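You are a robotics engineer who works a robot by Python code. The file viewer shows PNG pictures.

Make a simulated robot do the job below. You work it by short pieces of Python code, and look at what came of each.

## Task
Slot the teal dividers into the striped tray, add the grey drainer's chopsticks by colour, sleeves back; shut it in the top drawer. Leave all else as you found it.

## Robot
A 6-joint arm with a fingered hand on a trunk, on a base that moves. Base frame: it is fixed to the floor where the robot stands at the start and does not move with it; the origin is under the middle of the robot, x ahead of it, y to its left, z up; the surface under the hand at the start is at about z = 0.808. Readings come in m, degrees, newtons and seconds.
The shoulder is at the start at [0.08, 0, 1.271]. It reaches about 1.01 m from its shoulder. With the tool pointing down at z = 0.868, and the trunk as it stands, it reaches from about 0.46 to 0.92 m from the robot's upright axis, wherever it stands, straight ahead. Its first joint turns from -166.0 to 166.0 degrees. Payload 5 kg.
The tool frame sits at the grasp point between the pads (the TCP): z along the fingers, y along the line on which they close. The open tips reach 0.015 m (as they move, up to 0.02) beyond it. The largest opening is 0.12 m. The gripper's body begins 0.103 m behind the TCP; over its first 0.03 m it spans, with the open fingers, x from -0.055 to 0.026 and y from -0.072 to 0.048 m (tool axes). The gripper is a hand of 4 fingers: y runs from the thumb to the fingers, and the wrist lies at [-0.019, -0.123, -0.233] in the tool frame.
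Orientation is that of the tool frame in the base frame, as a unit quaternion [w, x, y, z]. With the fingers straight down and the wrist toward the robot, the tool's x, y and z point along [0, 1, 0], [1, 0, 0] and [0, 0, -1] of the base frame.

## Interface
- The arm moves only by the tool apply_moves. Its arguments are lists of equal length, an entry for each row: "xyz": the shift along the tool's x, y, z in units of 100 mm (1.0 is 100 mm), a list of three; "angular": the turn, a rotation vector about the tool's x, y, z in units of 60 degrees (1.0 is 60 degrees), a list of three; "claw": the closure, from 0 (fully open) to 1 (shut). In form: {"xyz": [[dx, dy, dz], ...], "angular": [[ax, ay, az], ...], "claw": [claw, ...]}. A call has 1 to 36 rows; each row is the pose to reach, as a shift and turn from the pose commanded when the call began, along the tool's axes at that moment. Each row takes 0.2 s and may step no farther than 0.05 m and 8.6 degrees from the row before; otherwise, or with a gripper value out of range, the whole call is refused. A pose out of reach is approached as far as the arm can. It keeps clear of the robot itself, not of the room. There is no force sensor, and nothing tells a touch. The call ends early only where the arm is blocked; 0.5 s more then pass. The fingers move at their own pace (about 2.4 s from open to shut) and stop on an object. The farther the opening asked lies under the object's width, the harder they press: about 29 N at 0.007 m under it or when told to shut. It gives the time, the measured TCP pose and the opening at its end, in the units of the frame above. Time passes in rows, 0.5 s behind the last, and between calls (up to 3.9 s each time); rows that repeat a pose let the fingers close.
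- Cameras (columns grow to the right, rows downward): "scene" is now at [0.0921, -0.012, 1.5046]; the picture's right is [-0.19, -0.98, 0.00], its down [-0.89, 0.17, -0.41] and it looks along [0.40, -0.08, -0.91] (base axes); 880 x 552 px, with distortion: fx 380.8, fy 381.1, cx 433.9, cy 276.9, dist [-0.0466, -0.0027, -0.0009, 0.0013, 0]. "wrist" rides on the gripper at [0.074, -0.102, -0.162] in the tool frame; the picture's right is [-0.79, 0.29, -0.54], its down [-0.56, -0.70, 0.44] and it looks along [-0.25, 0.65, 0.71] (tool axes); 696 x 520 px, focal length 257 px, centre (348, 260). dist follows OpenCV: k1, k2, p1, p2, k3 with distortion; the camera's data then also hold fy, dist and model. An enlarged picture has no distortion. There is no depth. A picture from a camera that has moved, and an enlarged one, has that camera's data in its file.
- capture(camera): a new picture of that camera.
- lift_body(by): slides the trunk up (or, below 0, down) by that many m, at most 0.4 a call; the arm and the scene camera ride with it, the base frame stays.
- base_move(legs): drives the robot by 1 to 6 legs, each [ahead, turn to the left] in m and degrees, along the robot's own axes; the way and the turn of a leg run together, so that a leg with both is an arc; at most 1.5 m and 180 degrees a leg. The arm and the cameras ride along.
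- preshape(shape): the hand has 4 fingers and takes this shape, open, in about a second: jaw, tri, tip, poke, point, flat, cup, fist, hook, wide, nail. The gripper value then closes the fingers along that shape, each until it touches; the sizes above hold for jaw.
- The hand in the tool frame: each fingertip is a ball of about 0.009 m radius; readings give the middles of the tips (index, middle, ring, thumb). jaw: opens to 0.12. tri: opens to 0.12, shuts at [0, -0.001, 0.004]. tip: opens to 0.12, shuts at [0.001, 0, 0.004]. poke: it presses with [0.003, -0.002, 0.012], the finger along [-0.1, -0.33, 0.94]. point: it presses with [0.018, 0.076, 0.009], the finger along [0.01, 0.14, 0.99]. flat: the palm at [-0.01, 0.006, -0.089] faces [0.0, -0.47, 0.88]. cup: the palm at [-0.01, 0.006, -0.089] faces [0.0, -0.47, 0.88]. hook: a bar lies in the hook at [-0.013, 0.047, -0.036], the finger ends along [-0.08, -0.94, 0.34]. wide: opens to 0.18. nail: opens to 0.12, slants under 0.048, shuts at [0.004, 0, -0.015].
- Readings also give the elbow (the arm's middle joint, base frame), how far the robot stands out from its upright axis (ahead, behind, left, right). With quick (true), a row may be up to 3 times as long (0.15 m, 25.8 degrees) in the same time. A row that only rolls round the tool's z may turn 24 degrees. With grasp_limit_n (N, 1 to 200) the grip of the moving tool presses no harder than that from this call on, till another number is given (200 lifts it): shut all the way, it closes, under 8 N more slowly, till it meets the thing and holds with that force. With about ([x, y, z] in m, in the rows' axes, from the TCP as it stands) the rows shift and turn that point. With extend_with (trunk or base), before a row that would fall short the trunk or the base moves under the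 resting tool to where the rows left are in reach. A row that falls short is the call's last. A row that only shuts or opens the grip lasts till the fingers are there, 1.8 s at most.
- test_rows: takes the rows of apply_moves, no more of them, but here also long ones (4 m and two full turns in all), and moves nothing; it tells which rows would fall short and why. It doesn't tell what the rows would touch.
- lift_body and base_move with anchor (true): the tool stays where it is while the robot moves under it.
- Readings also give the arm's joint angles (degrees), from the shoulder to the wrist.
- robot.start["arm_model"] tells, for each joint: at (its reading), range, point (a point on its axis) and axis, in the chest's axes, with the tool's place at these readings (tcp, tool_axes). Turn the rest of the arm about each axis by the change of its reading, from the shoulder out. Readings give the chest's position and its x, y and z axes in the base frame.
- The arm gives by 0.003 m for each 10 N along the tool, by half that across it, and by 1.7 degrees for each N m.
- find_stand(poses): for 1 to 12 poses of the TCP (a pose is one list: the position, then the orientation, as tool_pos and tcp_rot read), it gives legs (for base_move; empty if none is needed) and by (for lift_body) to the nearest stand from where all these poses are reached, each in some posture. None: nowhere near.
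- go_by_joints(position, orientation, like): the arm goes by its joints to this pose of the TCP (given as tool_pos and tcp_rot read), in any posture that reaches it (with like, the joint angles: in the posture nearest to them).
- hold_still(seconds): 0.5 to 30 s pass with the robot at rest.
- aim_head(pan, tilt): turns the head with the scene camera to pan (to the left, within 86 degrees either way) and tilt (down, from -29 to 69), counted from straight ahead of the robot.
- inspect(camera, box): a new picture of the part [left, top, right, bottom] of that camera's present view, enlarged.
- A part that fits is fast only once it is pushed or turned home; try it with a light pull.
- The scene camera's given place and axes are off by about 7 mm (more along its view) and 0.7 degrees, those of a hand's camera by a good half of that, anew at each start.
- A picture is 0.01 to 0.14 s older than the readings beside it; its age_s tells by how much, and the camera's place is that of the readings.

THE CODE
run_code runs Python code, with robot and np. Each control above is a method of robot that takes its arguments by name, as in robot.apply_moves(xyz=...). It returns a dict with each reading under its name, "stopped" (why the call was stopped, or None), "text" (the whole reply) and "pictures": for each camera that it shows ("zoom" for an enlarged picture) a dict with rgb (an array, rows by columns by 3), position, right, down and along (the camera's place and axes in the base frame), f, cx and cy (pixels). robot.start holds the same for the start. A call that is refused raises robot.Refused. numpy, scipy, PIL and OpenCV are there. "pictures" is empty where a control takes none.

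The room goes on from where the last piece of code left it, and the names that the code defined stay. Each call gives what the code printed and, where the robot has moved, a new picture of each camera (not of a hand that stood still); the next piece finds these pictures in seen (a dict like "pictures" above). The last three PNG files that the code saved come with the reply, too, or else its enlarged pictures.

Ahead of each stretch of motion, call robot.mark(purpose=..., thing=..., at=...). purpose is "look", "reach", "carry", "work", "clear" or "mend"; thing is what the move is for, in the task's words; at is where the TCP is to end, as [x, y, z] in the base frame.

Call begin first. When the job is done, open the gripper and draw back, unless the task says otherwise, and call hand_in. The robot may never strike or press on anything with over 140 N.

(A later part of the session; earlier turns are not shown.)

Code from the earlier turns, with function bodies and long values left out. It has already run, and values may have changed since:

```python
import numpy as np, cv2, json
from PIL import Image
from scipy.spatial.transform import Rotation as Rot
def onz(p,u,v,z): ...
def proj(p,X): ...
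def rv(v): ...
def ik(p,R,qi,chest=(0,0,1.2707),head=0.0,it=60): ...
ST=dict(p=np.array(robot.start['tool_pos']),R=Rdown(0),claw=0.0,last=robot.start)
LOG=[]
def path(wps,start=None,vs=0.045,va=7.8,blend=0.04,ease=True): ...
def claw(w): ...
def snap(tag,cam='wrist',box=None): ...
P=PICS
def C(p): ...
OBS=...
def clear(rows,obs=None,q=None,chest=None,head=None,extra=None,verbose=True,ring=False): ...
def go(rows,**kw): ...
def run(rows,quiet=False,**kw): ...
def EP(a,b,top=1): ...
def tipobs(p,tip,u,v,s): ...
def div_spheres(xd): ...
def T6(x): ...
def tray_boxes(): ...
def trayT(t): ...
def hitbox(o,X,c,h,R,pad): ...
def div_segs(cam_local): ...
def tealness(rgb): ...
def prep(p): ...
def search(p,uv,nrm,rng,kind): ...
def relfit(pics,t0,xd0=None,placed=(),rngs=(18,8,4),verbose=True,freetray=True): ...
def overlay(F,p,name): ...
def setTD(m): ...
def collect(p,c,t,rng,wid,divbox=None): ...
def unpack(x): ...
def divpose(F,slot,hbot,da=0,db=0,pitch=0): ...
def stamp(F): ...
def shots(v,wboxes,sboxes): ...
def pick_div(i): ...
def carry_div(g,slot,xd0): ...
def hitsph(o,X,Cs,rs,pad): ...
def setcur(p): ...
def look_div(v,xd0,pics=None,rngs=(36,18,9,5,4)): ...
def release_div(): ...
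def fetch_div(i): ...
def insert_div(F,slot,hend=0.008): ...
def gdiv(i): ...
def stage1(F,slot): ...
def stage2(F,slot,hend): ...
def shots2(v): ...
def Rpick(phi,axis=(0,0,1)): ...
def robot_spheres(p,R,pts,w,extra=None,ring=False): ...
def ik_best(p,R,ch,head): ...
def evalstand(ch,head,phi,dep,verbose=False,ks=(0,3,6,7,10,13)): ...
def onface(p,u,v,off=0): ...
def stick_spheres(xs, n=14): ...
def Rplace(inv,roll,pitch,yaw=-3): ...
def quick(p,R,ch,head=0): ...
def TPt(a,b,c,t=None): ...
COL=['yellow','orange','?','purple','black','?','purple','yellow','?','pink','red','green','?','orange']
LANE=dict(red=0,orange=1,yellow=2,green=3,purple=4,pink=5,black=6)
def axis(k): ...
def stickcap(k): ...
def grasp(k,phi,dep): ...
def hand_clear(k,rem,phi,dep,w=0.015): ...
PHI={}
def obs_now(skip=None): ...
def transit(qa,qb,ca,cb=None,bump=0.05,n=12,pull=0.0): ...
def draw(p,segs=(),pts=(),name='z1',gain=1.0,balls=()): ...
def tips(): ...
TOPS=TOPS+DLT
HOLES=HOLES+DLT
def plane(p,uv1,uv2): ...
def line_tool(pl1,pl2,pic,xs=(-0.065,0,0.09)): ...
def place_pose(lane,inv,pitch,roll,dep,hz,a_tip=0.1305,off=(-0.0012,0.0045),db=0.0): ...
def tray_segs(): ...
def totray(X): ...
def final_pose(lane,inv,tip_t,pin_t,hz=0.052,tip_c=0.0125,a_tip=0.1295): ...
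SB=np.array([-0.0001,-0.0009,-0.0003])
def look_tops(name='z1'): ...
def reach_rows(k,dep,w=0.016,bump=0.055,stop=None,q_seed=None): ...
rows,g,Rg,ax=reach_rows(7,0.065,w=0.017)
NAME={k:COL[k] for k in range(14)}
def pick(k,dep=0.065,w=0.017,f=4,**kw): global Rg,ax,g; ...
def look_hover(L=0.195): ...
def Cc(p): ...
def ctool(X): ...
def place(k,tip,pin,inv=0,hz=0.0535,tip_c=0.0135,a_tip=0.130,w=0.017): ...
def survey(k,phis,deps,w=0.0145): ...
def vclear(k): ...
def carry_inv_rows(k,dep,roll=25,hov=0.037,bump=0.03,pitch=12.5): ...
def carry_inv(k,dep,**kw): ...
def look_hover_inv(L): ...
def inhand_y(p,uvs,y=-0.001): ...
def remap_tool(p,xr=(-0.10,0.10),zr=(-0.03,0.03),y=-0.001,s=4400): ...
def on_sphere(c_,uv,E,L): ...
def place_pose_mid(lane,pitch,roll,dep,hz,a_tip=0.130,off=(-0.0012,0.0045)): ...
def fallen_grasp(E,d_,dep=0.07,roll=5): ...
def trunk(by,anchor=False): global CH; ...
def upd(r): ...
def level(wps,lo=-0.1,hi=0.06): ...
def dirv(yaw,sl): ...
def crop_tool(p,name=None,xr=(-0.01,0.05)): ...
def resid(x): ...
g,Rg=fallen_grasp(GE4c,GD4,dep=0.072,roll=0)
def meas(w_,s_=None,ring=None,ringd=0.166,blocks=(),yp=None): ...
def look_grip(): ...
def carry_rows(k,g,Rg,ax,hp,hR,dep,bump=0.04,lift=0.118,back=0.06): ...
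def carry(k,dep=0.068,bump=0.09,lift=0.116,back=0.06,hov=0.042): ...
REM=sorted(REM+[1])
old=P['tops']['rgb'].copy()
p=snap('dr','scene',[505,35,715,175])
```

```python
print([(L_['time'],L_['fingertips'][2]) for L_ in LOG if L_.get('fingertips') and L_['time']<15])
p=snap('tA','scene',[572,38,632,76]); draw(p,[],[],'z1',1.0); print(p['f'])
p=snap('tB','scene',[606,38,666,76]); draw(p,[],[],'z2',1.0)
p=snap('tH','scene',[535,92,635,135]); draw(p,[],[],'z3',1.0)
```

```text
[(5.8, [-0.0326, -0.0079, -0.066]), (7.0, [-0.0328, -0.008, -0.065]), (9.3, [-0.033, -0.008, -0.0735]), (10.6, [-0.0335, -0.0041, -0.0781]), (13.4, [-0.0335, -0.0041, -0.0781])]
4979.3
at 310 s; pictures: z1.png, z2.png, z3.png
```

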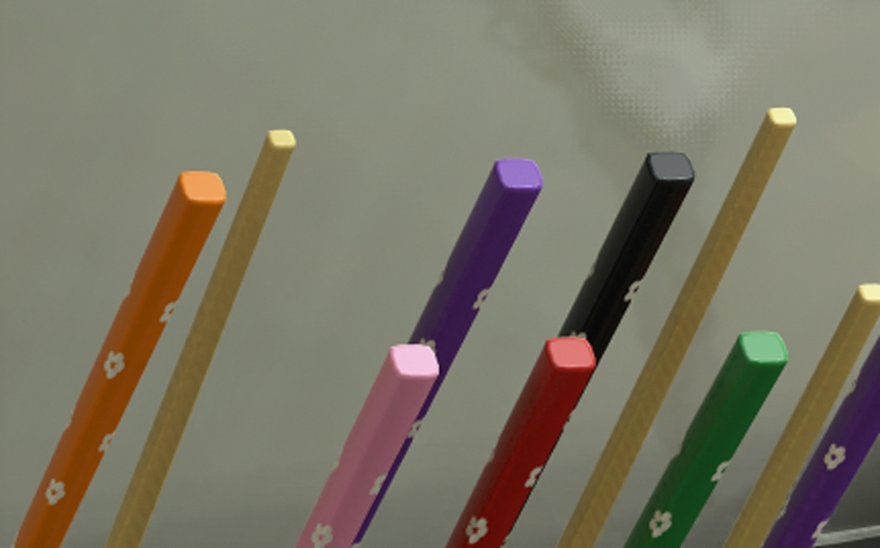

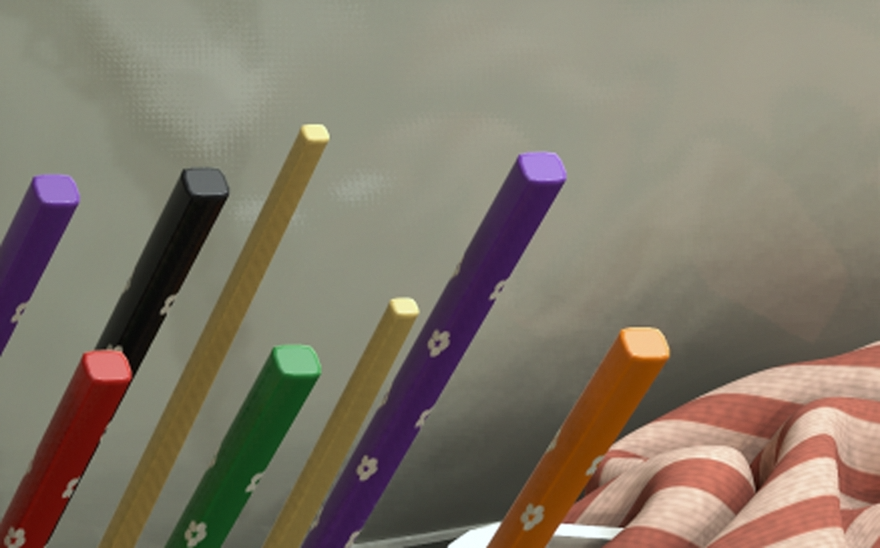

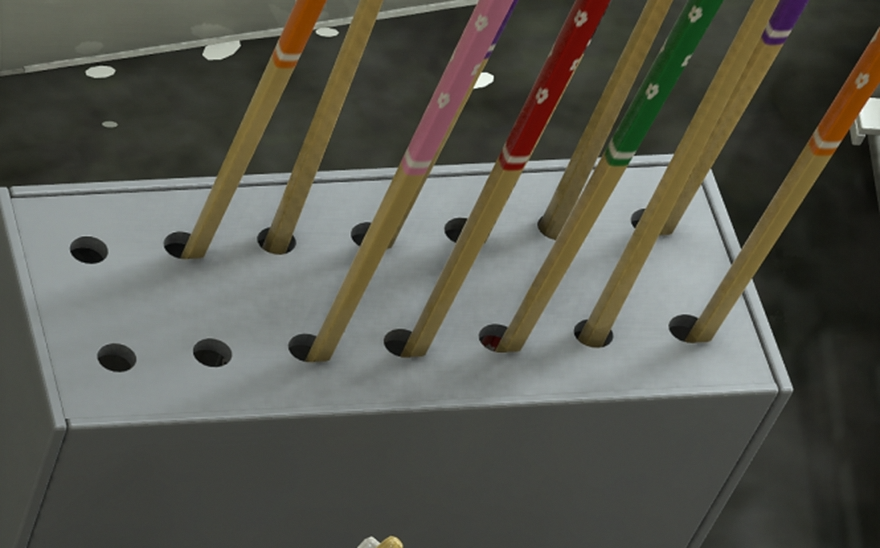

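```python
ZT=1.0744; ZH=0.9185
def top_from(p,uv,z=ZT):
    s=p['f']/2190; return onz(C(p),uv[0]+1.0*s,uv[1]+1.3*s,z-SB[2])+SB
tA={1:(203,186),2:(281,139),3:(519,174),4:(671,166),5:(781,117),9:(414,359),10:(571,352),11:(763,346)}
tB={3:(56,189),4:(206,182),5:(315,133),6:(542,166),10:(107,364),11:(297,359),12:(403,307),13:(645,343)}
oldT=TOPS.copy(); oldH=HOLES.copy()
for k,uv in tB.items(): TOPS[k]=top_from(P['tB'],uv)
for k,uv in tA.items(): TOPS[k]=top_from(P['tA'],uv)
hp_=[(89,249),(182,244),(276,240),(370,235),(463,230),(557,225),(650,221),(117,357),(212,352),(308,347),(403,342),(498,337),(593,333),(688,328)]
for k,uv in enumerate(hp_): HOLES[k]=top_from(P['tH'],uv,ZH)
en={1:(194,251),2:(277,245),9:(319,354),10:(414,350),11:(509,345),12:(595,339),13:(702,335),5:(554,230),6:(664,228)}
ENT=HOLES.copy()
for k,uv in en.items(): ENT[k]=top_from(P['tH'],uv,ZH)
for k in (3,4): ENT[k]=HOLES[k]+(ENT[1]-HOLES[1])
def axis(k): a=TOPS[k]-ENT[k]; return a/np.linalg.norm(a)
for k in REM: print(k,COL[k],TOPS[k].round(4),'dTop',((TOPS[k]-oldT[k])*1e3).round(1),'dHole',((HOLES[k]-oldH[k])*1e3).round(1),'entry',((ENT[k]-HOLES[k])*1e3).round(1),'lean',np.degrees(np.arccos(axis(k)[2])).round(1))
rowd=HOLES[6]+HOLES[13]-HOLES[0]-HOLES[7]; DYAW=np.degrees(np.arctan2(rowd[1],rowd[0])); print('row azimuth',DYAW)
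OBS['drainer']=('box',OBS['drainer'][1]+(HOLES-oldH).mean(0)*[1,1,0],OBS['drainer'][2],OBS['drainer'][3])
# roll of the tops from their corners
for p_,cs_ in ((P['tA'],[(181,172),(219,172),(226,199),(187,201)]),(P['tA'],[(393,345),(432,345),(438,373),(398,375)]),(P['tB'],[(621,328),(661,327),(669,357),(629,359)])):
    Xs=np.array([onz(C(p_),*uv,ZT) for uv in cs_]); e1=Xs[1]-Xs[0]+Xs[2]-Xs[3]; e2=Xs[0]-Xs[3]+Xs[1]-Xs[2]
    print(np.degrees(np.arctan2(e1[1],e1[0])).round(1),np.degrees(np.arctan2(e2[1],e2[0])).round(1),np.linalg.norm(e1)/2,np.linalg.norm(e2)/2)
```

```text
1 orange [ 0.7851 -0.6916  1.0744] dTop [-1.4 -9.8  0. ] dHole [ 1.5 -6.2  0. ] entry [-3.3 -2.2  0. ] lean 4.3
2 ? [ 0.792  -0.7072  1.0744] dTop [-0.7 -5.6  0. ] dHole [ 1.  -5.9  0. ] entry [-1.8  0.5  0. ] lean 0.8
3 purple [ 0.7758 -0.7381  1.0744] dTop [-1.3 -5.2  0. ] dHole [ 0.9 -5.7  0. ] entry [-3.3 -2.2  0. ] lean 3.2
4 black [ 0.7718 -0.7607  1.0744] dTop [ -4.  -18.1   0. ] dHole [ 0.7 -5.6  0. ] entry [-3.3 -2.2  0. ] lean 2.7
5 ? [ 0.778  -0.7816  1.0744] dTop [-1.1 -4.9  0. ] dHole [ 0.5 -5.8  0. ] entry [-1.5  1.6  0. ] lean 0.6
6 purple [ 0.7624 -0.8114  1.0744] dTop [ -4. -18.   0.] dHole [-0.  -5.6  0. ] entry [-3.4 -2.6  0. ] lean 2.6
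9 pink [ 0.7421 -0.7055  1.0744] dTop [-0.7 -5.1  0. ] dHole [ 0.9 -5.6  0. ] entry [-3.1 -1.9  0. ] lean 3.1
10 red [ 0.7378 -0.7282  1.0744] dTop [ -3.2 -18.1   0. ] dHole [ 0.8 -5.4  0. ] entry [-3.4 -1.7  0. ] lean 2.6
11 green [ 0.732  -0.7558  1.0744] dTop [ -2.4 -10.9   0. ] dHole [ 0.6 -5.5  0. ] entry [-3.4 -1.6  0. ] lean 3.2
12 ? [ 0.7385 -0.7762  1.0744] dTop [-0.8 -4.6  0. ] dHole [ 0.1 -5.4  0. ] entry [-2.2  0.4  0. ] lean 0.9
13 orange [ 0.7223 -0.8071  1.0744] dTop [-1.3 -4.5  0. ] dHole [-0.  -5.1  0. ] entry [-3.3 -2.5  0. ] lean 3.1
row azimuth -100.59070652453684
-102.3 -15.2 0.005748843450727415 0.006311021498034617
-102.4 -17.7 0.0057726250860968735 0.006268013389348915
-101.4 -18.3 0.005999363655271162 0.006746572108418199
at 310 s; pictures: none, as the robot has not moved
```

```python
ZG=0.0026
for k in range(14): PHI[k]=-102.0
def pick(k,dep=0.068,w=0.016,f=4,wait=11,**kw):
    global g,Rg,ax
    rows,g,Rg,ax=reach_rows(k,dep,w=w,**kw)
    e,b,qs=clear(rows,obs=obs_now(k)); assert e<1e-3 and min(v[0] for v in b.values())>0.001,b
    robot.mark(purpose='reach',thing=(NAME[k] if NAME[k]!='?' else 'upside-down')+' chopstick in the grey drainer',at=[float(x) for x in g])
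    r=run(rows+[(g,Rg,claw(w))],grasp_limit_n=f)
    c0_=C(snap('tmp','scene')); u,v=proj(c0_,ST['mp'])[0]
    snap('ps','scene',[u-45,v-42,u+55,v+38]); snap('pw','wrist',[280,270,380,345])
    r=run([(g,Rg,1.0)]*(1+wait)); print(r['fingertips'])
    look_grip()
survey(1,(-102,),(0.068,),0.016)
pick(1)
```

```text
1 -102 0.068 hc 0.0022 0.0 {'st2': (0.0058, 7), 'st9': (0.0186, 18)}
n 25 ikerr 0.0 limit margin 14.2 qend [ 18.  35.   0.  65. -78. -44. -12.] maxstep 8.4 {'st2': (0.0058, 24, 7), 'st3': (0.0359, 24, 7), 'st9': (0.0186, 24, 18), 'st10': (0.0385, 24, 18)}
t 315.6 pos [0.7886, -0.6851, 1.0058] dpos mm [-1.3  0.5 -1. ] drot [0.01 0.02 0.09] w 0.0155 q [18.4, 35.1, 0.0, 64.3, -78.1, -44.3, -10.9] chest [0.0713, -0.2044, 1.3281] stop None
t 318.5 pos [0.7888, -0.6848, 1.0055] dpos mm [-1.1  0.8 -1.3] drot [0.01 0.02 0.09] w 0.0015 q [18.3, 35.1, 0.0, 64.3, -78.1, -44.3, -10.8] chest [0.0714, -0.2043, 1.3281] stop None
[[0.0121, 0.0085, 0.0043], [-0.0115, 0.0098, 0.0052], [-0.0325, -0.0074, -0.0741], [-0.0001, -0.0114, 0.0046]]
at 319 s; pictures: scene, wrist, z1.png, z2.png
```

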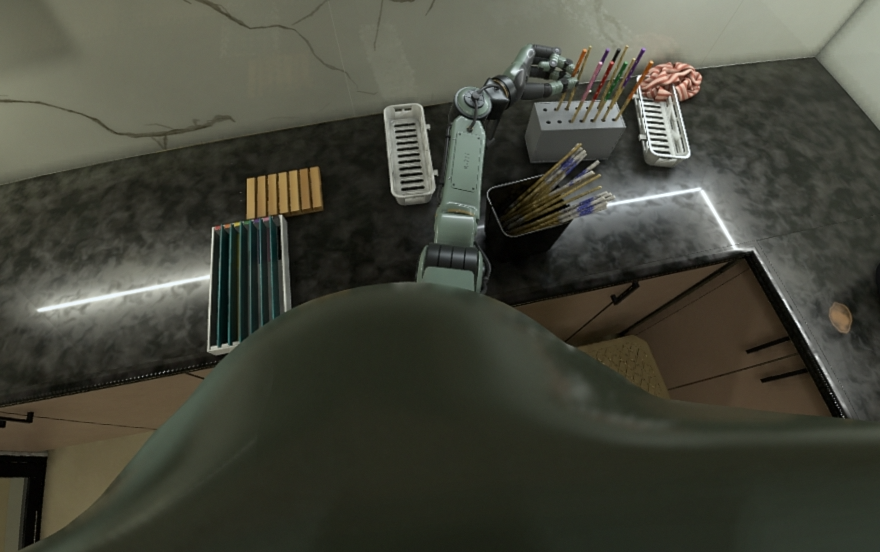

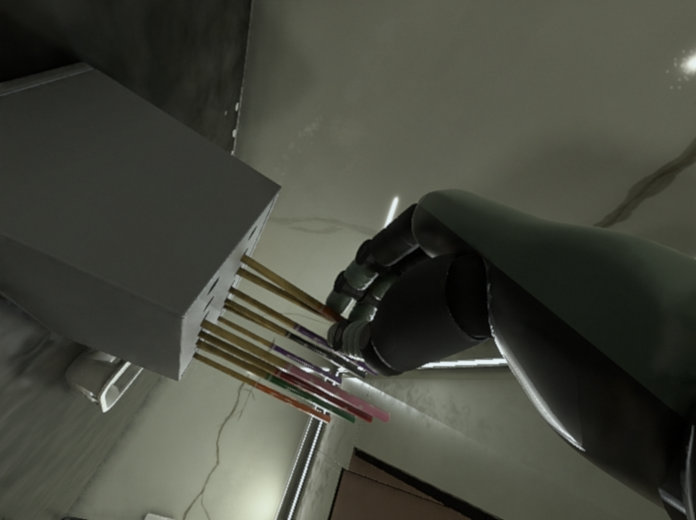

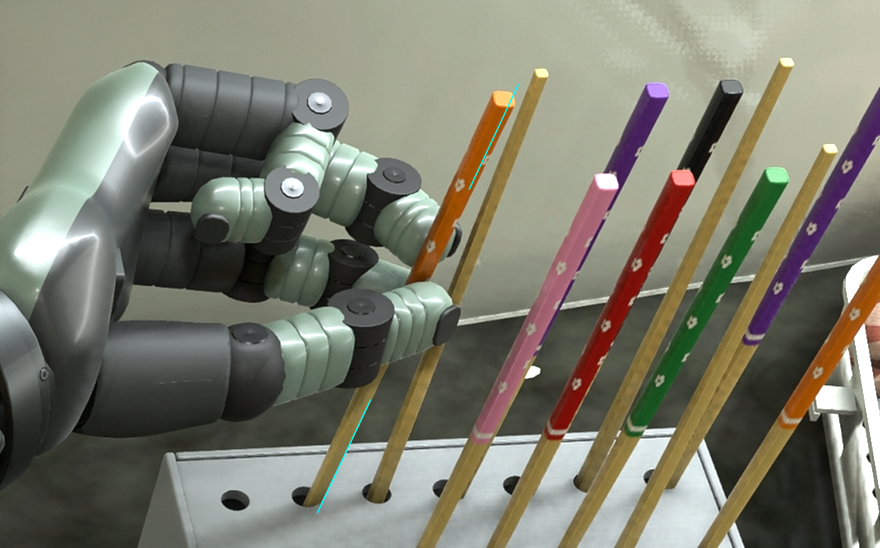

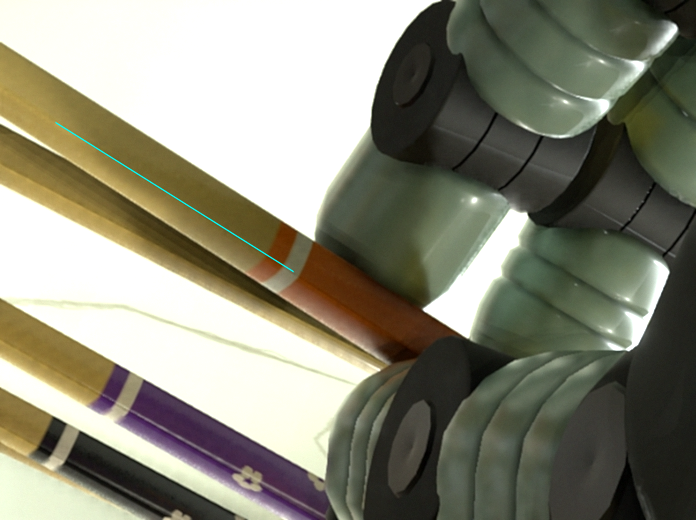

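```python
Image.fromarray(np.clip(np.hstack([P['ps']['rgb'][40:540,280:600],P['gs']['rgb'][40:540,280:600],(P['ps']['rgb'][40:540,280:600]*0.5+P['gs']['rgb'][40:540,280:600]*0.5)])*1.3,0,255).astype(np.uint8)).save('z1.png')
Image.fromarray(np.hstack([crop_tool(P['pw']),crop_tool(P['gw']),crop_tool(P['g0w2'])])).save('z2.png')
print(P['ps']['cx'],P['gs']['cx'],P['ps']['cy'],P['gs']['cy'])
```

```text
-482.6 -482.6 1578.7 1578.7
at 319 s; pictures: z1.png, z2.png
```

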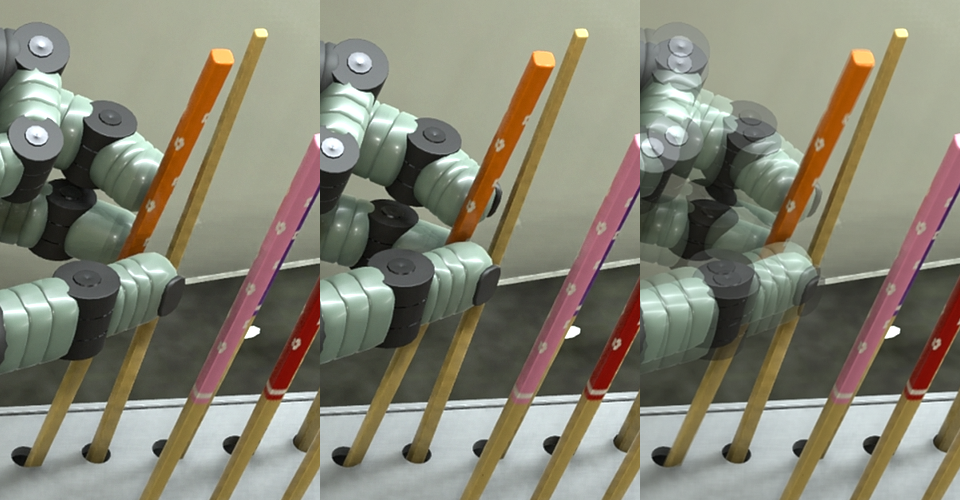

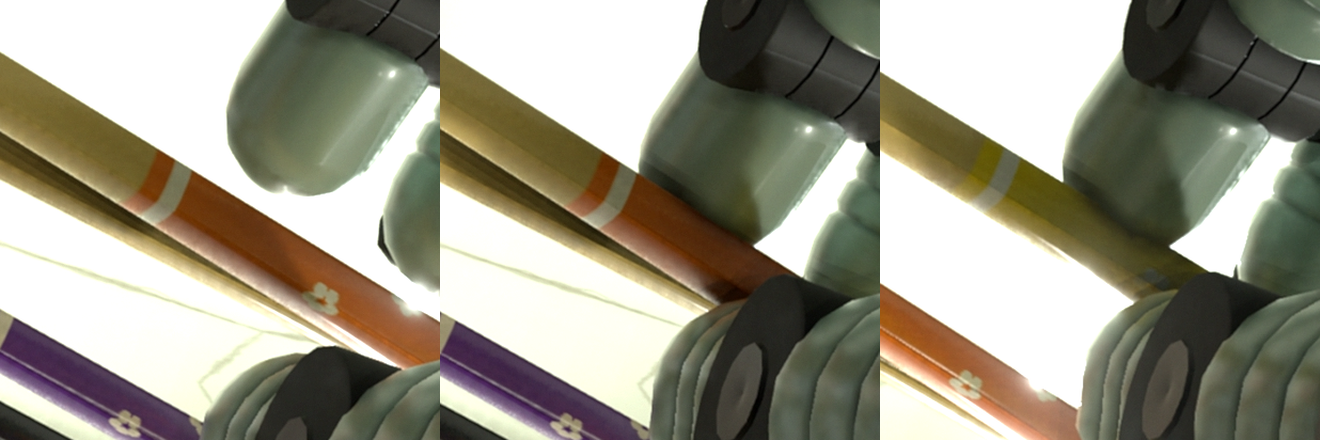

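```python
def carry_rows(k,g,Rg,ax,hp,hR,dep,bump=0.04,lift=0.118,back=0.06):
    p1=g+ax*lift; p2=p1+np.array([0,0,0.008])-Rg[:,2]*back
    qa,e,_=ik(p2,Rg,ST['q'],ST['chest'],ST['head'])
    hp2=hp+np.array([0,0,0.02])
    qb,e2,_=ik(hp2,hR,[-25,36,0,82,32,-97,-52],ST['chest'],ST['head']); assert max(e,e2)<1e-3
    wps=[(g+ax*0.02,Rg,1,0.015),(p1,Rg,1,0.028),(p2,Rg,1,0.033)]+transit(qa,qb,1,1,bump=bump)+[(hp,hR,1,0.02)]
    return path(wps,va=7.0,vs=0.042)
carry(1,lift=0.118)
```

```text
Traceback (most recent call last):
  File "code149", line 8, in <module>
    carry(1,lift=0.118)
    ~~~~~^^^^^^^^^^^^^^
  File "code143", line 13, in carry
    e,b,qs=clear(rows[:n0_],obs=obs_now(k),verbose=False); assert e<1e-3 and min(v[0] for v in b.values())>0.001,b
                                                                  ^^^^^^^^^^^^^^^^^^^^^^^^^^^^^^^^^^^^^^^^^^^^^^
AssertionError: {'counter': (0.1011, 0, 34), 'wall': (0.1418, 0, 25), 'tray': (0.2899, 0, 'arm0'), 'stand': (0.3323, 0, 'arm6'), 'basket': (0.1161, 0, 34), 'holder': (0.0628, 0, 'arm7'), 'drainer': (0.0713, 0, 2), 'basket2': (0.2051, 0, 0), 'hs0': (0.1058, 0, 34), 'hs1': (0.1151, 0, 34), 'hs2': (0.1343, 0, 34), 'hs3': (0.1521, 0, 34), 'hs4': (0.1601, 0, 'arm6'), 'hs5': (0.1634, 0, 'arm5'), 'hs6': (0.1629, 0, 'arm5'), 'cupboard': (0.1912, 5, 33), 'st2': (-0.0001, 3, 0), 'st3': (0.0322, 3, 7), 'st4': (0.0546, 3, 7), 'st5': (0.0745, 3, 7), 'st6': (0.1057, 3, 7), 'st9': (0.0236, 3, 18), 'st10': (0.04, 3, 18), 'st11': (0.0648, 3, 18), 'st12': (0.0809, 3, 18), 'st13': (0.1143, 3, 18)}
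at 319 s; pictures: none, as the robot has not moved
```

```python
def upright(a,f=0.6): v=a*(1-f)+f*np.array([0,0,1.]); return v/np.linalg.norm(v)
ax=upright(ax,0.7)
carry(1,lift=0.118)
```

```text
n 25 ikerr 0.0 limit margin 15.5 qend [-28.  24.   0. 102.  27. -97. -53.] maxstep 6.0 {'tray': (0.0165, 24, 49), 'drainer': (0.0138, 0, 49), 'st2': (0.0419, 0, 42)}
t 325.2 pos [0.6402, 0.1213, 0.9072] dpos mm [ 1.1  0.8 -1.6] drot [0.23 0.27 0.2 ] w 0.0001 q [-28.0, 24.2, 0.0, 101.5, 27.2, -96.5, -53.6] chest [0.0715, -0.2042, 1.3281] stop None
[[0.0121, 0.0085, 0.0043], [-0.0106, 0.008, 0.0045], [-0.0325, -0.0074, -0.0741], [0.0013, -0.0123, 0.0037]]
pred [[349. 242.]] [[407. 435.]] [[254. 247.]]
at 325 s; pictures: scene, wrist, z1.png, z2.png, z3.png
```

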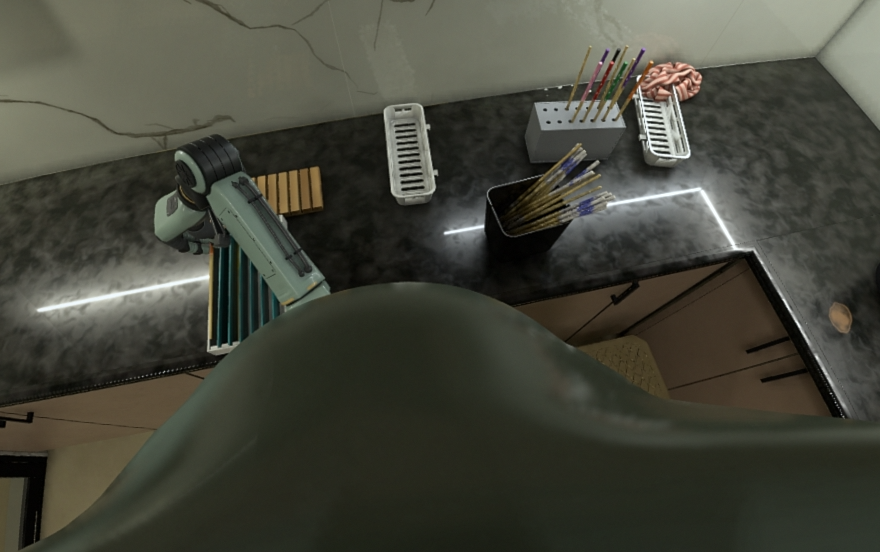

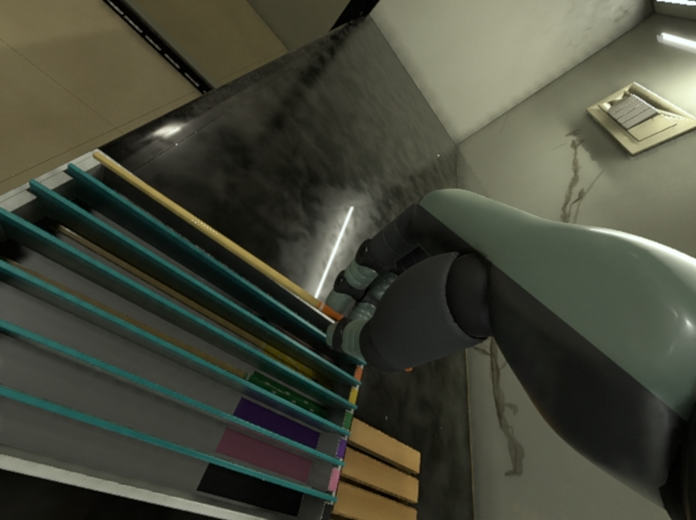

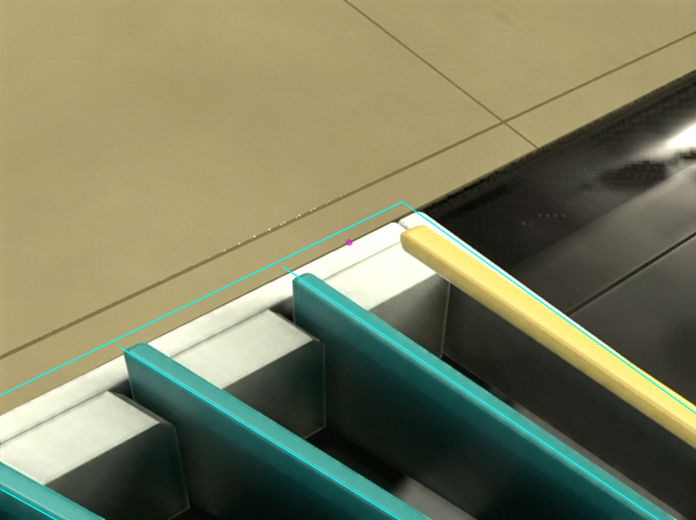

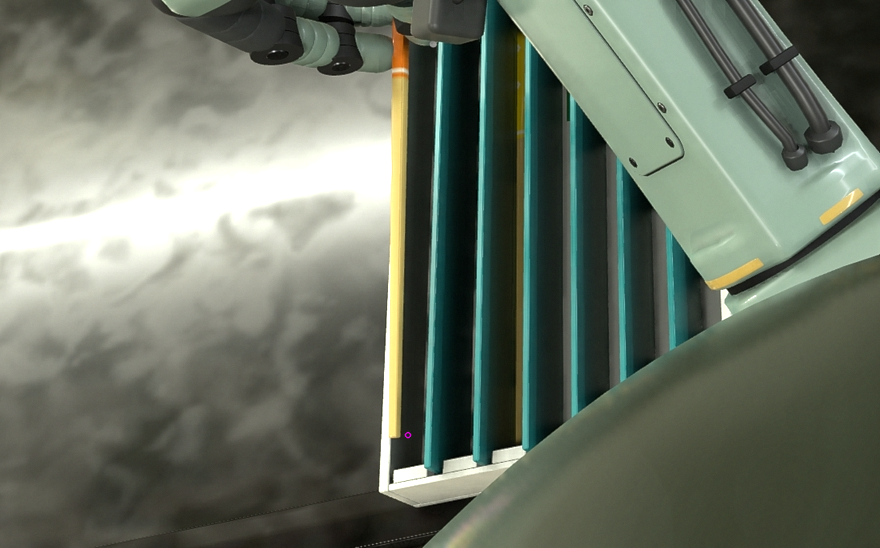

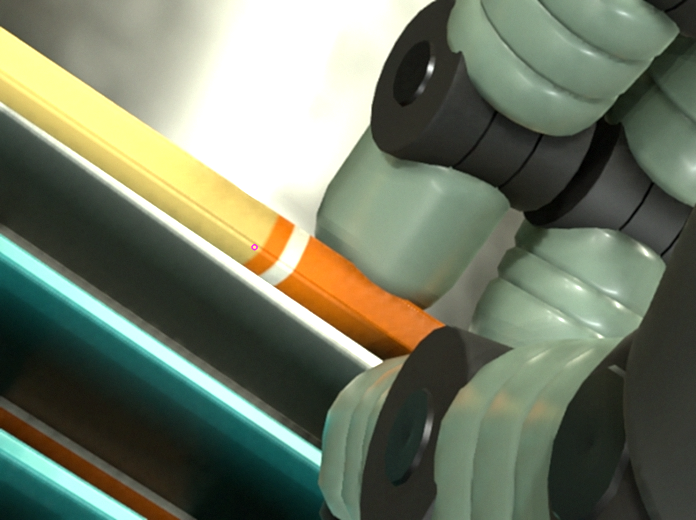

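```python
tip,pin=meas((405,241),(395,437),(263,241),blocks=[(325,425)])
```

```text
tri tip tray [-129.    59.    57.8] tool [191.2   5.5   7.4] res 0.1
wrist tip tray [-129.3   59.2   57.2] tool [191.5   5.7   7.9] ring [25.8 -1.   2.9] pin [ 0.  -2.   2.1]
block floor corner [-134.8   53.7    3.9]
at 325 s; pictures: none, as the robot has not moved
```

```python
def place(k,tip,pin,inv=0,hz=0.050,tip_c=0.013,a_tip=0.130,w=0.016):
    fp,fR=final_pose(LANE[NAME[k]],inv,tip,pin,hz=hz,tip_c=tip_c,a_tip=a_tip)
    for it in range(2):
        low=min(totray(fp+fR@np.array(f))[2]-0.009 for f in ST['last']['fingertips'])
        if low<0.0417: hz+=0.0417-low; fp,fR=final_pose(LANE[NAME[k]],inv,tip,pin,hz=hz,tip_c=tip_c,a_tip=a_tip)
    mid=fp+np.array([0,0,0.049-tip_c])
    rows=path([(mid,fR,1,0.010),(fp,fR,1,0.013)],va=3.5)
    print('hz',round(hz,4),np.degrees(Rot.from_matrix(fR@ST['R'].T).as_rotvec()).round(1),[tuple((totray(p_+R_@np.array(tip))*1e3).round().astype(int).tolist()) for p_,R_,c_ in rows])
    r=go(rows+[(fp,fR,1),(fp,fR,claw(w))],obs=obs_now())
    p=snap('rw');draw(p,[],[],'z1',1.8)
    return r
r=place(1,tip,pin); look_tops('z2'); print(REM)
```

```text
hz 0.0553 [-1.1 -0.5  4.6] [(-129, 57, 56), (-130, 51, 52), (-130, 46, 44), (-130, 44, 34), (-130, 44, 23), (-130, 44, 16), (-130, 44, 13)]
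n 9 ikerr 0.0 limit margin 17.5 qend [-28.  22.   0.  97.  28. -93. -60.] maxstep 2.0 {'counter': (0.0395, 8, 0), 'tray': (0.001, 8, 0)}
t 328.1 pos [0.6389, 0.1202, 0.8661] dpos mm [ 0.5 -0.9 -0.2] drot [0.15 0.05 0.21] w 0.0173 q [-27.9, 22.4, 0.0, 96.8, 28.0, -92.9, -60.7] chest [0.0713, -0.2042, 1.3281] stop None
[2, 3, 4, 5, 6, 9, 10, 11, 12, 13]
at 328 s; pictures: scene, wrist, z1.png, z2.png
```

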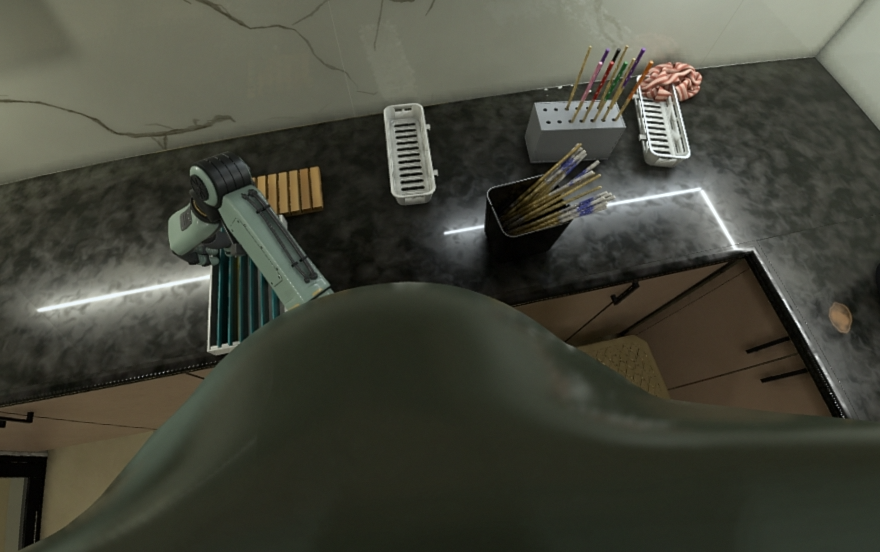

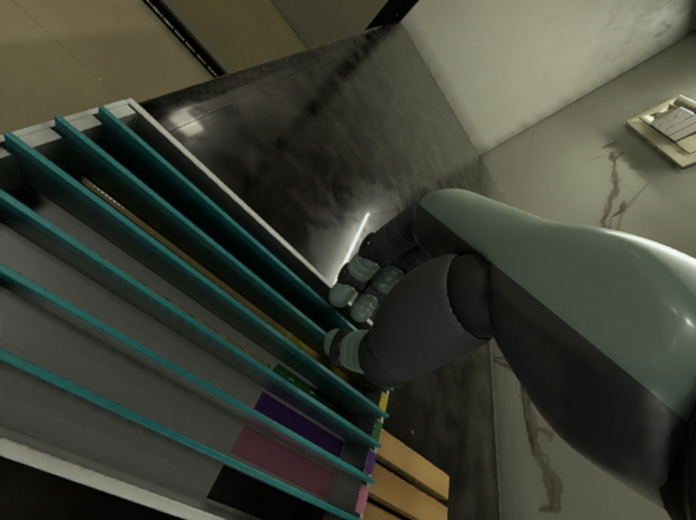

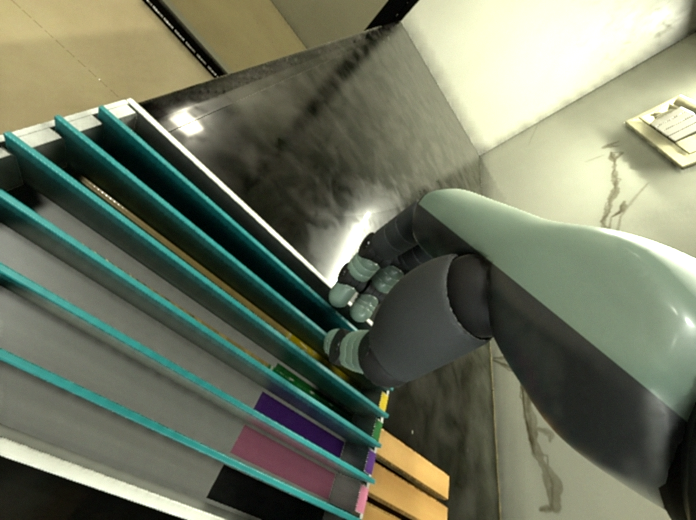

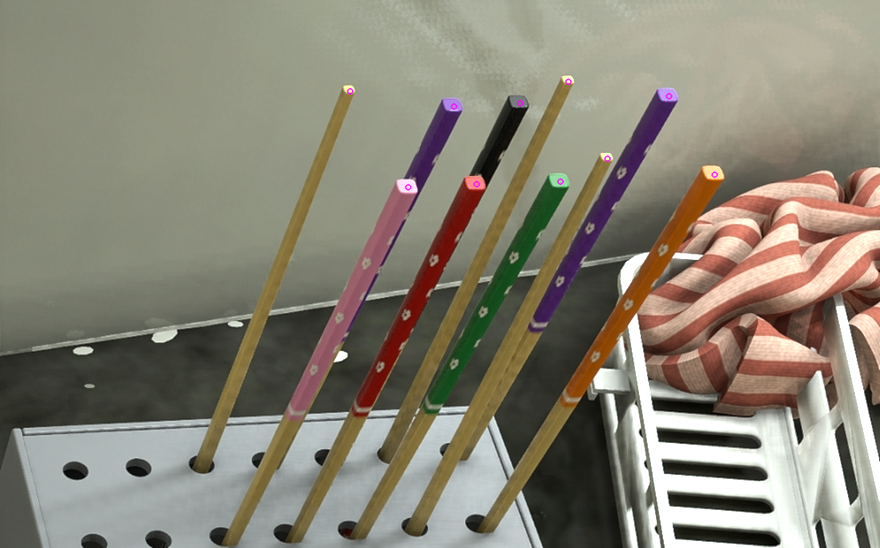

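```python
ZG=0.0035
survey(9,(-104,-102),(0.068,),0.016)
pick(9)
```

```text
9 -104 0.068 hc 0.0021 0.0 {'st2': (0.0021, 2), 'st3': (0.0183, 7), 'st10': (0.0141, 7)}
9 -102 0.068 hc 0.0029 0.0 {'st2': (0.0029, 2), 'st3': (0.0187, 7), 'st10': (0.0146, 7)}
n 26 ikerr 0.0 limit margin 17.7 qend [ 21.  29.   0.  73. -75. -42. -17.] maxstep 8.1 {'counter': (0.0473, 0, 0), 'tray': (0.0088, 0, 0), 'holder': (0.0379, 25, 34), 'st2': (0.0029, 25, 2), 'st3': (0.0187, 25, 7), 'st4': (0.0391, 25, 7), 'st10': (0.0146, 25, 7), 'st11': (0.0389, 25, 7)}
t 333.6 pos [0.7477, -0.6988, 1.0061] dpos mm [ 1.   1.7 -0.6] drot [-0.05  0.18 -0.22] w 0.0177 q [21.1, 29.6, 0.0, 72.7, -75.9, -42.3, -15.6] chest [0.0714, -0.2045, 1.3281] stop None
t 337.0 pos [0.7477, -0.6985, 1.0062] dpos mm [ 1.   2.  -0.5] drot [-0.05  0.18 -0.22] w 0.0029 q [21.1, 29.6, 0.0, 72.8, -75.9, -42.3, -15.6] chest [0.0714, -0.2044, 1.3281] stop None
[[0.0107, 0.0086, 0.0055], [-0.0113, 0.0079, 0.005], [-0.0334, -0.0055, -0.0742], [0.0008, -0.0128, 0.0037]]
at 337 s; pictures: scene, wrist, z1.png, z2.png
```

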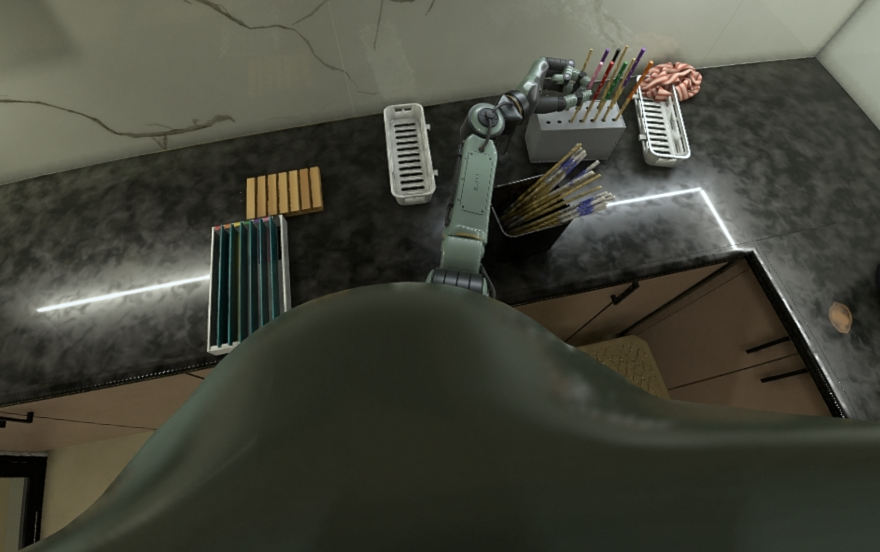

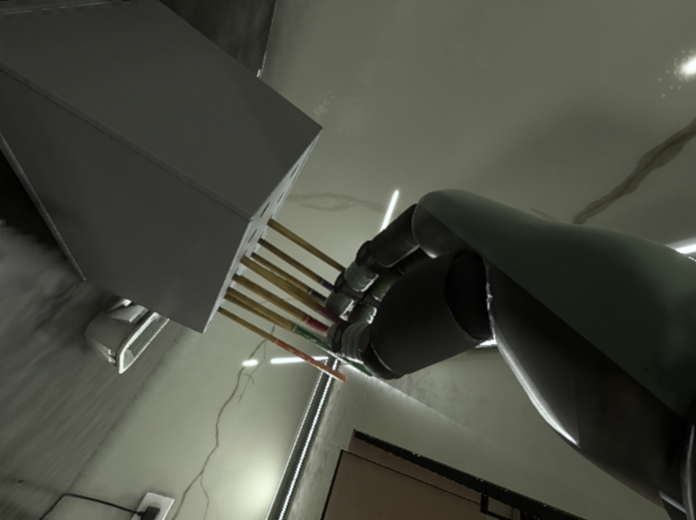

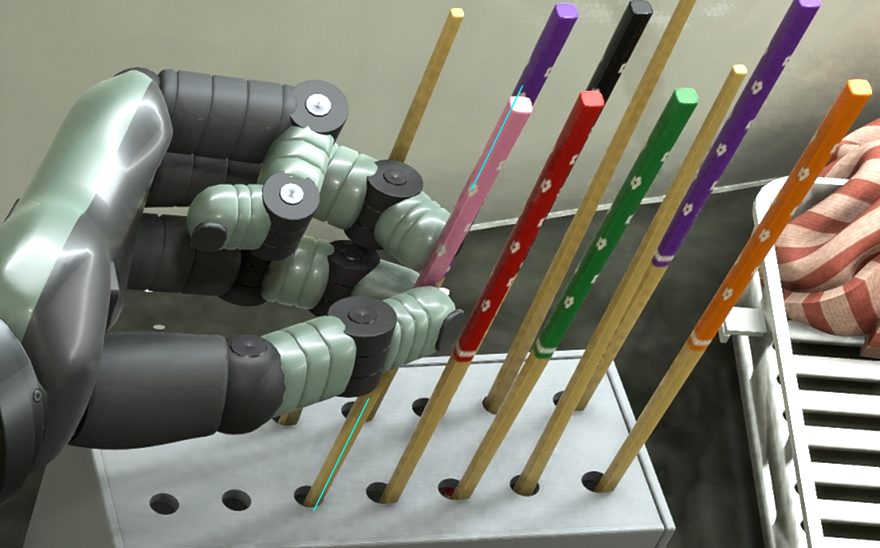

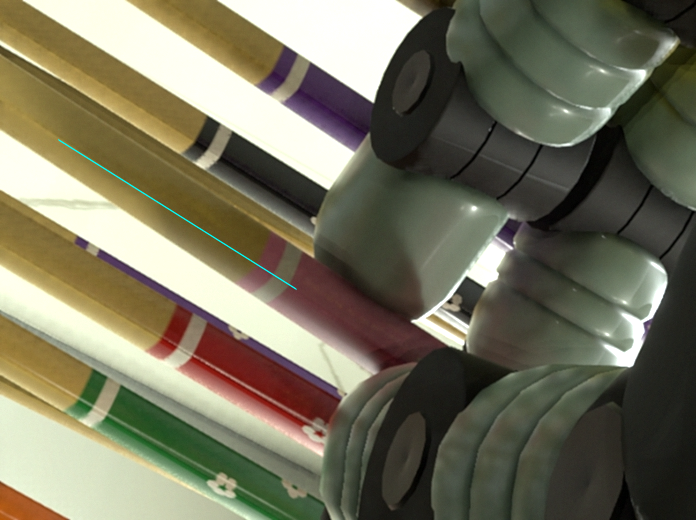

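```python
def carry(k,dep=0.068,bump=0.09,lift=0.118,back=0.06,hov=0.042,up=0.6):
    lane=LANE[NAME[k]]; a2=upright(axis(k),up)
    hp,hR=place_pose(lane,0,10.5,0,dep,0.052+hov,off=(-0.0015,0.0045)); hR=rv([0,0,np.radians(-1.0)])@hR
    rows=carry_rows(k,g,Rg,a2,hp,hR,dep,bump=bump,lift=lift,back=back); assert len(rows)<=36,len(rows)
    n0_=next(i for i,r_ in enumerate(rows) if (r_[0]-g)@a2>lift-0.004)
    e,b,qs=clear(rows[:n0_],obs=obs_now(k),verbose=False); assert e<1e-3 and min(v[0] for v in b.values())>0.001,{n:v for n,v in b.items() if v[0]<0.01}
    e,b,qs=clear(rows[n0_:],obs=obs_now(k),extra=stick_spheres(-dep)); assert e<1e-3 and min(v[0] for v in b.values())>0.003
    robot.mark(purpose='carry',thing='%s chopstick to the %s lane of the tray'%(NAME[k],NAME[k]),at=[float(x) for x in hp-[0,0,hov]])
    r=run(rows); print(r['fingertips']); REM.remove(k)
    look_hover(0.26-dep)
carry(9,up=0.3)
```

```text
n 23 ikerr 0.0 limit margin 9.5 qend [ -18.   20.    0.  108.   33. -103.  -60.] maxstep 6.4 {'tray': (0.0151, 22, 49), 'drainer': (0.0131, 0, 49), 'st2': (0.0425, 0, 49), 'st10': (0.0491, 0, 42)}
t 343.2 pos [0.6357, 0.0332, 0.9065] dpos mm [ 0.3  0.4 -0.8] drot [-0.01 -0.07 -0.05] w 0.0029 q [-18.3, 20.2, 0.0, 107.9, 32.4, -103.0, -60.2] chest [0.0714, -0.2044, 1.3281] stop None
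[[0.0107, 0.0086, 0.0055], [-0.0113, 0.0079, 0.005], [-0.0334, -0.0055, -0.0742], [0.001, -0.0132, 0.0033]]
pred [[349. 240.]] [[407. 437.]] [[259. 244.]]
at 343 s; pictures: scene, wrist, z1.png, z2.png, z3.png
```

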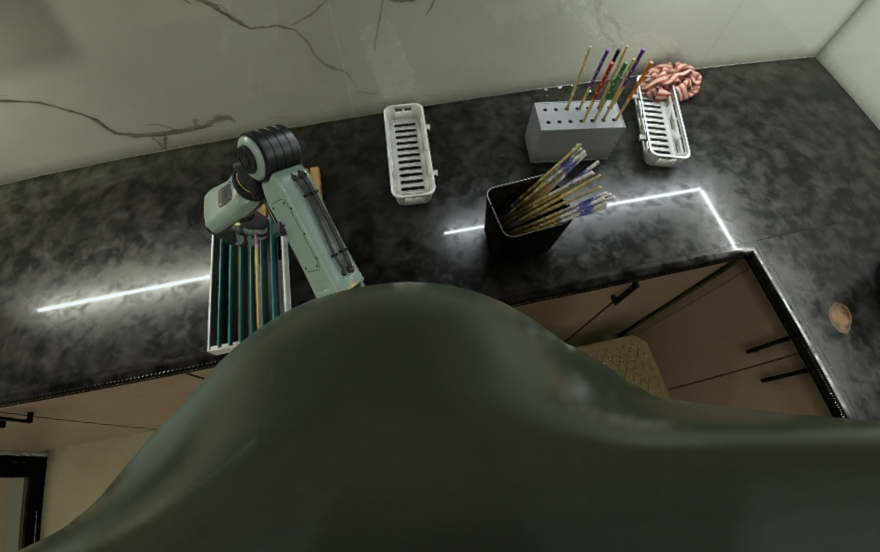

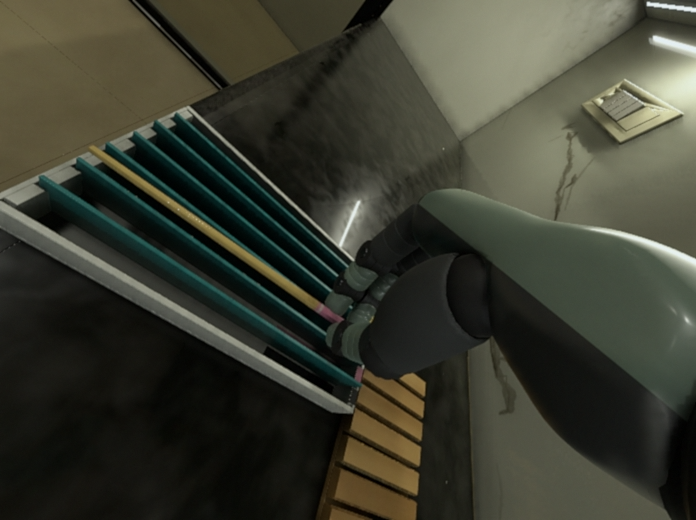

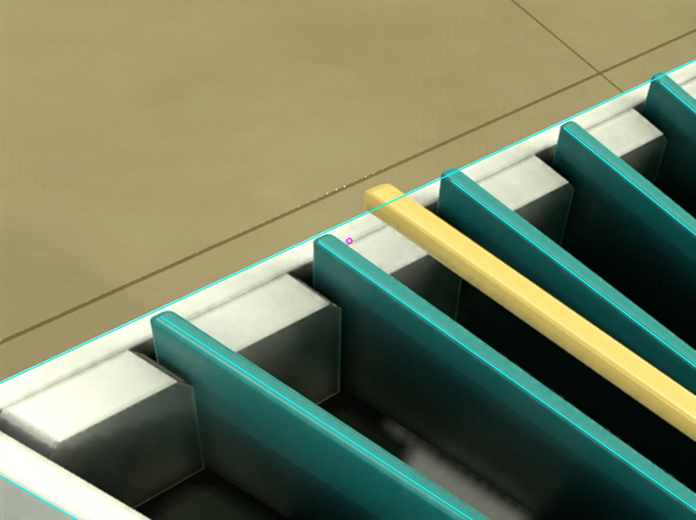

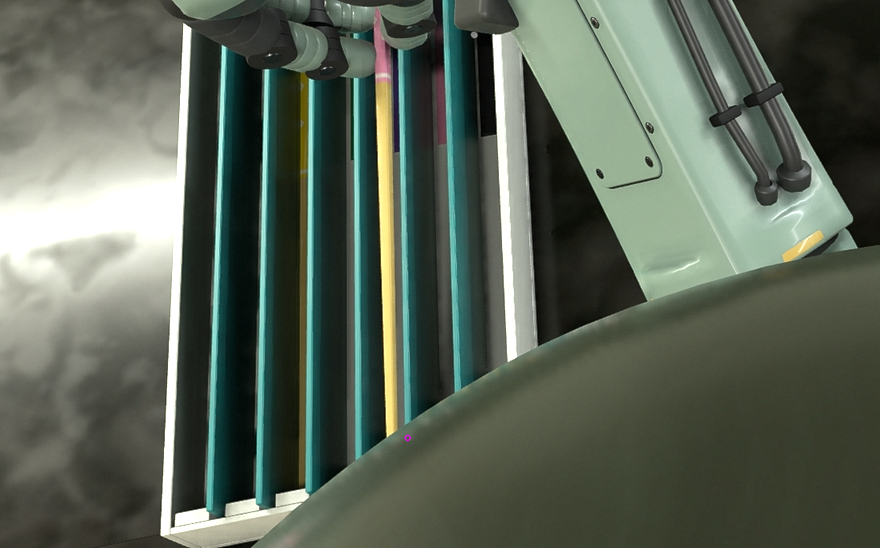

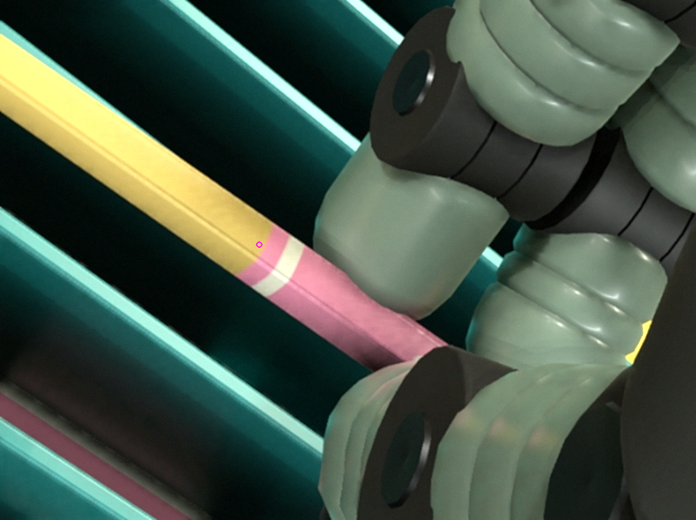

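```python
tip,pin=meas((370,199),None,(256,251),blocks=[(340,391),(203,468)])
# cross-check: the measured line must lie on the stick in the scene picture
print(proj(C(P['hs']),np.array([ST['p']+ST['R']@(pin+(tip-pin)*s) for s in (0.5,0.9,1.0)])).round(0))
assert abs(proj(C(P['hs']),ST['p']+ST['R']@(pin+(tip-pin)*0.9))[0][0]-391)<6
r=place(9,tip,pin); look_tops('z2'); print(REM)
```

```text
wrist tip tray [-131.   -36.7   64.9] tool [191.5   2.3  -1.4] ring [25.8 -1.8  4.9] pin [ 0.  -2.5  5.9]
block floor corner [-136.6  -34.     3.9]
block floor corner [-136.7  -56.4    3.9]
[[387. 227.]
 [392. 393.]
 [394. 436.]]
hz 0.053 [-0.7 -3.7  2.4] [(-131, -38, 62), (-131, -41, 55), (-130, -43, 45), (-130, -44, 34), (-130, -44, 23), (-130, -44, 16), (-130, -44, 13)]
n 9 ikerr 0.0 limit margin 11.8 qend [-19.  16.   0. 107.  31. -97. -67.] maxstep 1.8 {'counter': (0.0404, 8, 0), 'tray': (0.0019, 8, 0)}
t 346.1 pos [0.6331, 0.0336, 0.8653] dpos mm [-0.9 -0.3 -2.3] drot [0.08 0.08 0.18] w 0.0162 q [-18.9, 16.3, 0.0, 106.2, 31.2, -96.7, -67.2] chest [0.0713, -0.2042, 1.3281] stop None
[2, 3, 4, 5, 6, 10, 11, 12, 13]
at 346 s; pictures: scene, wrist, z1.png, z2.png
```

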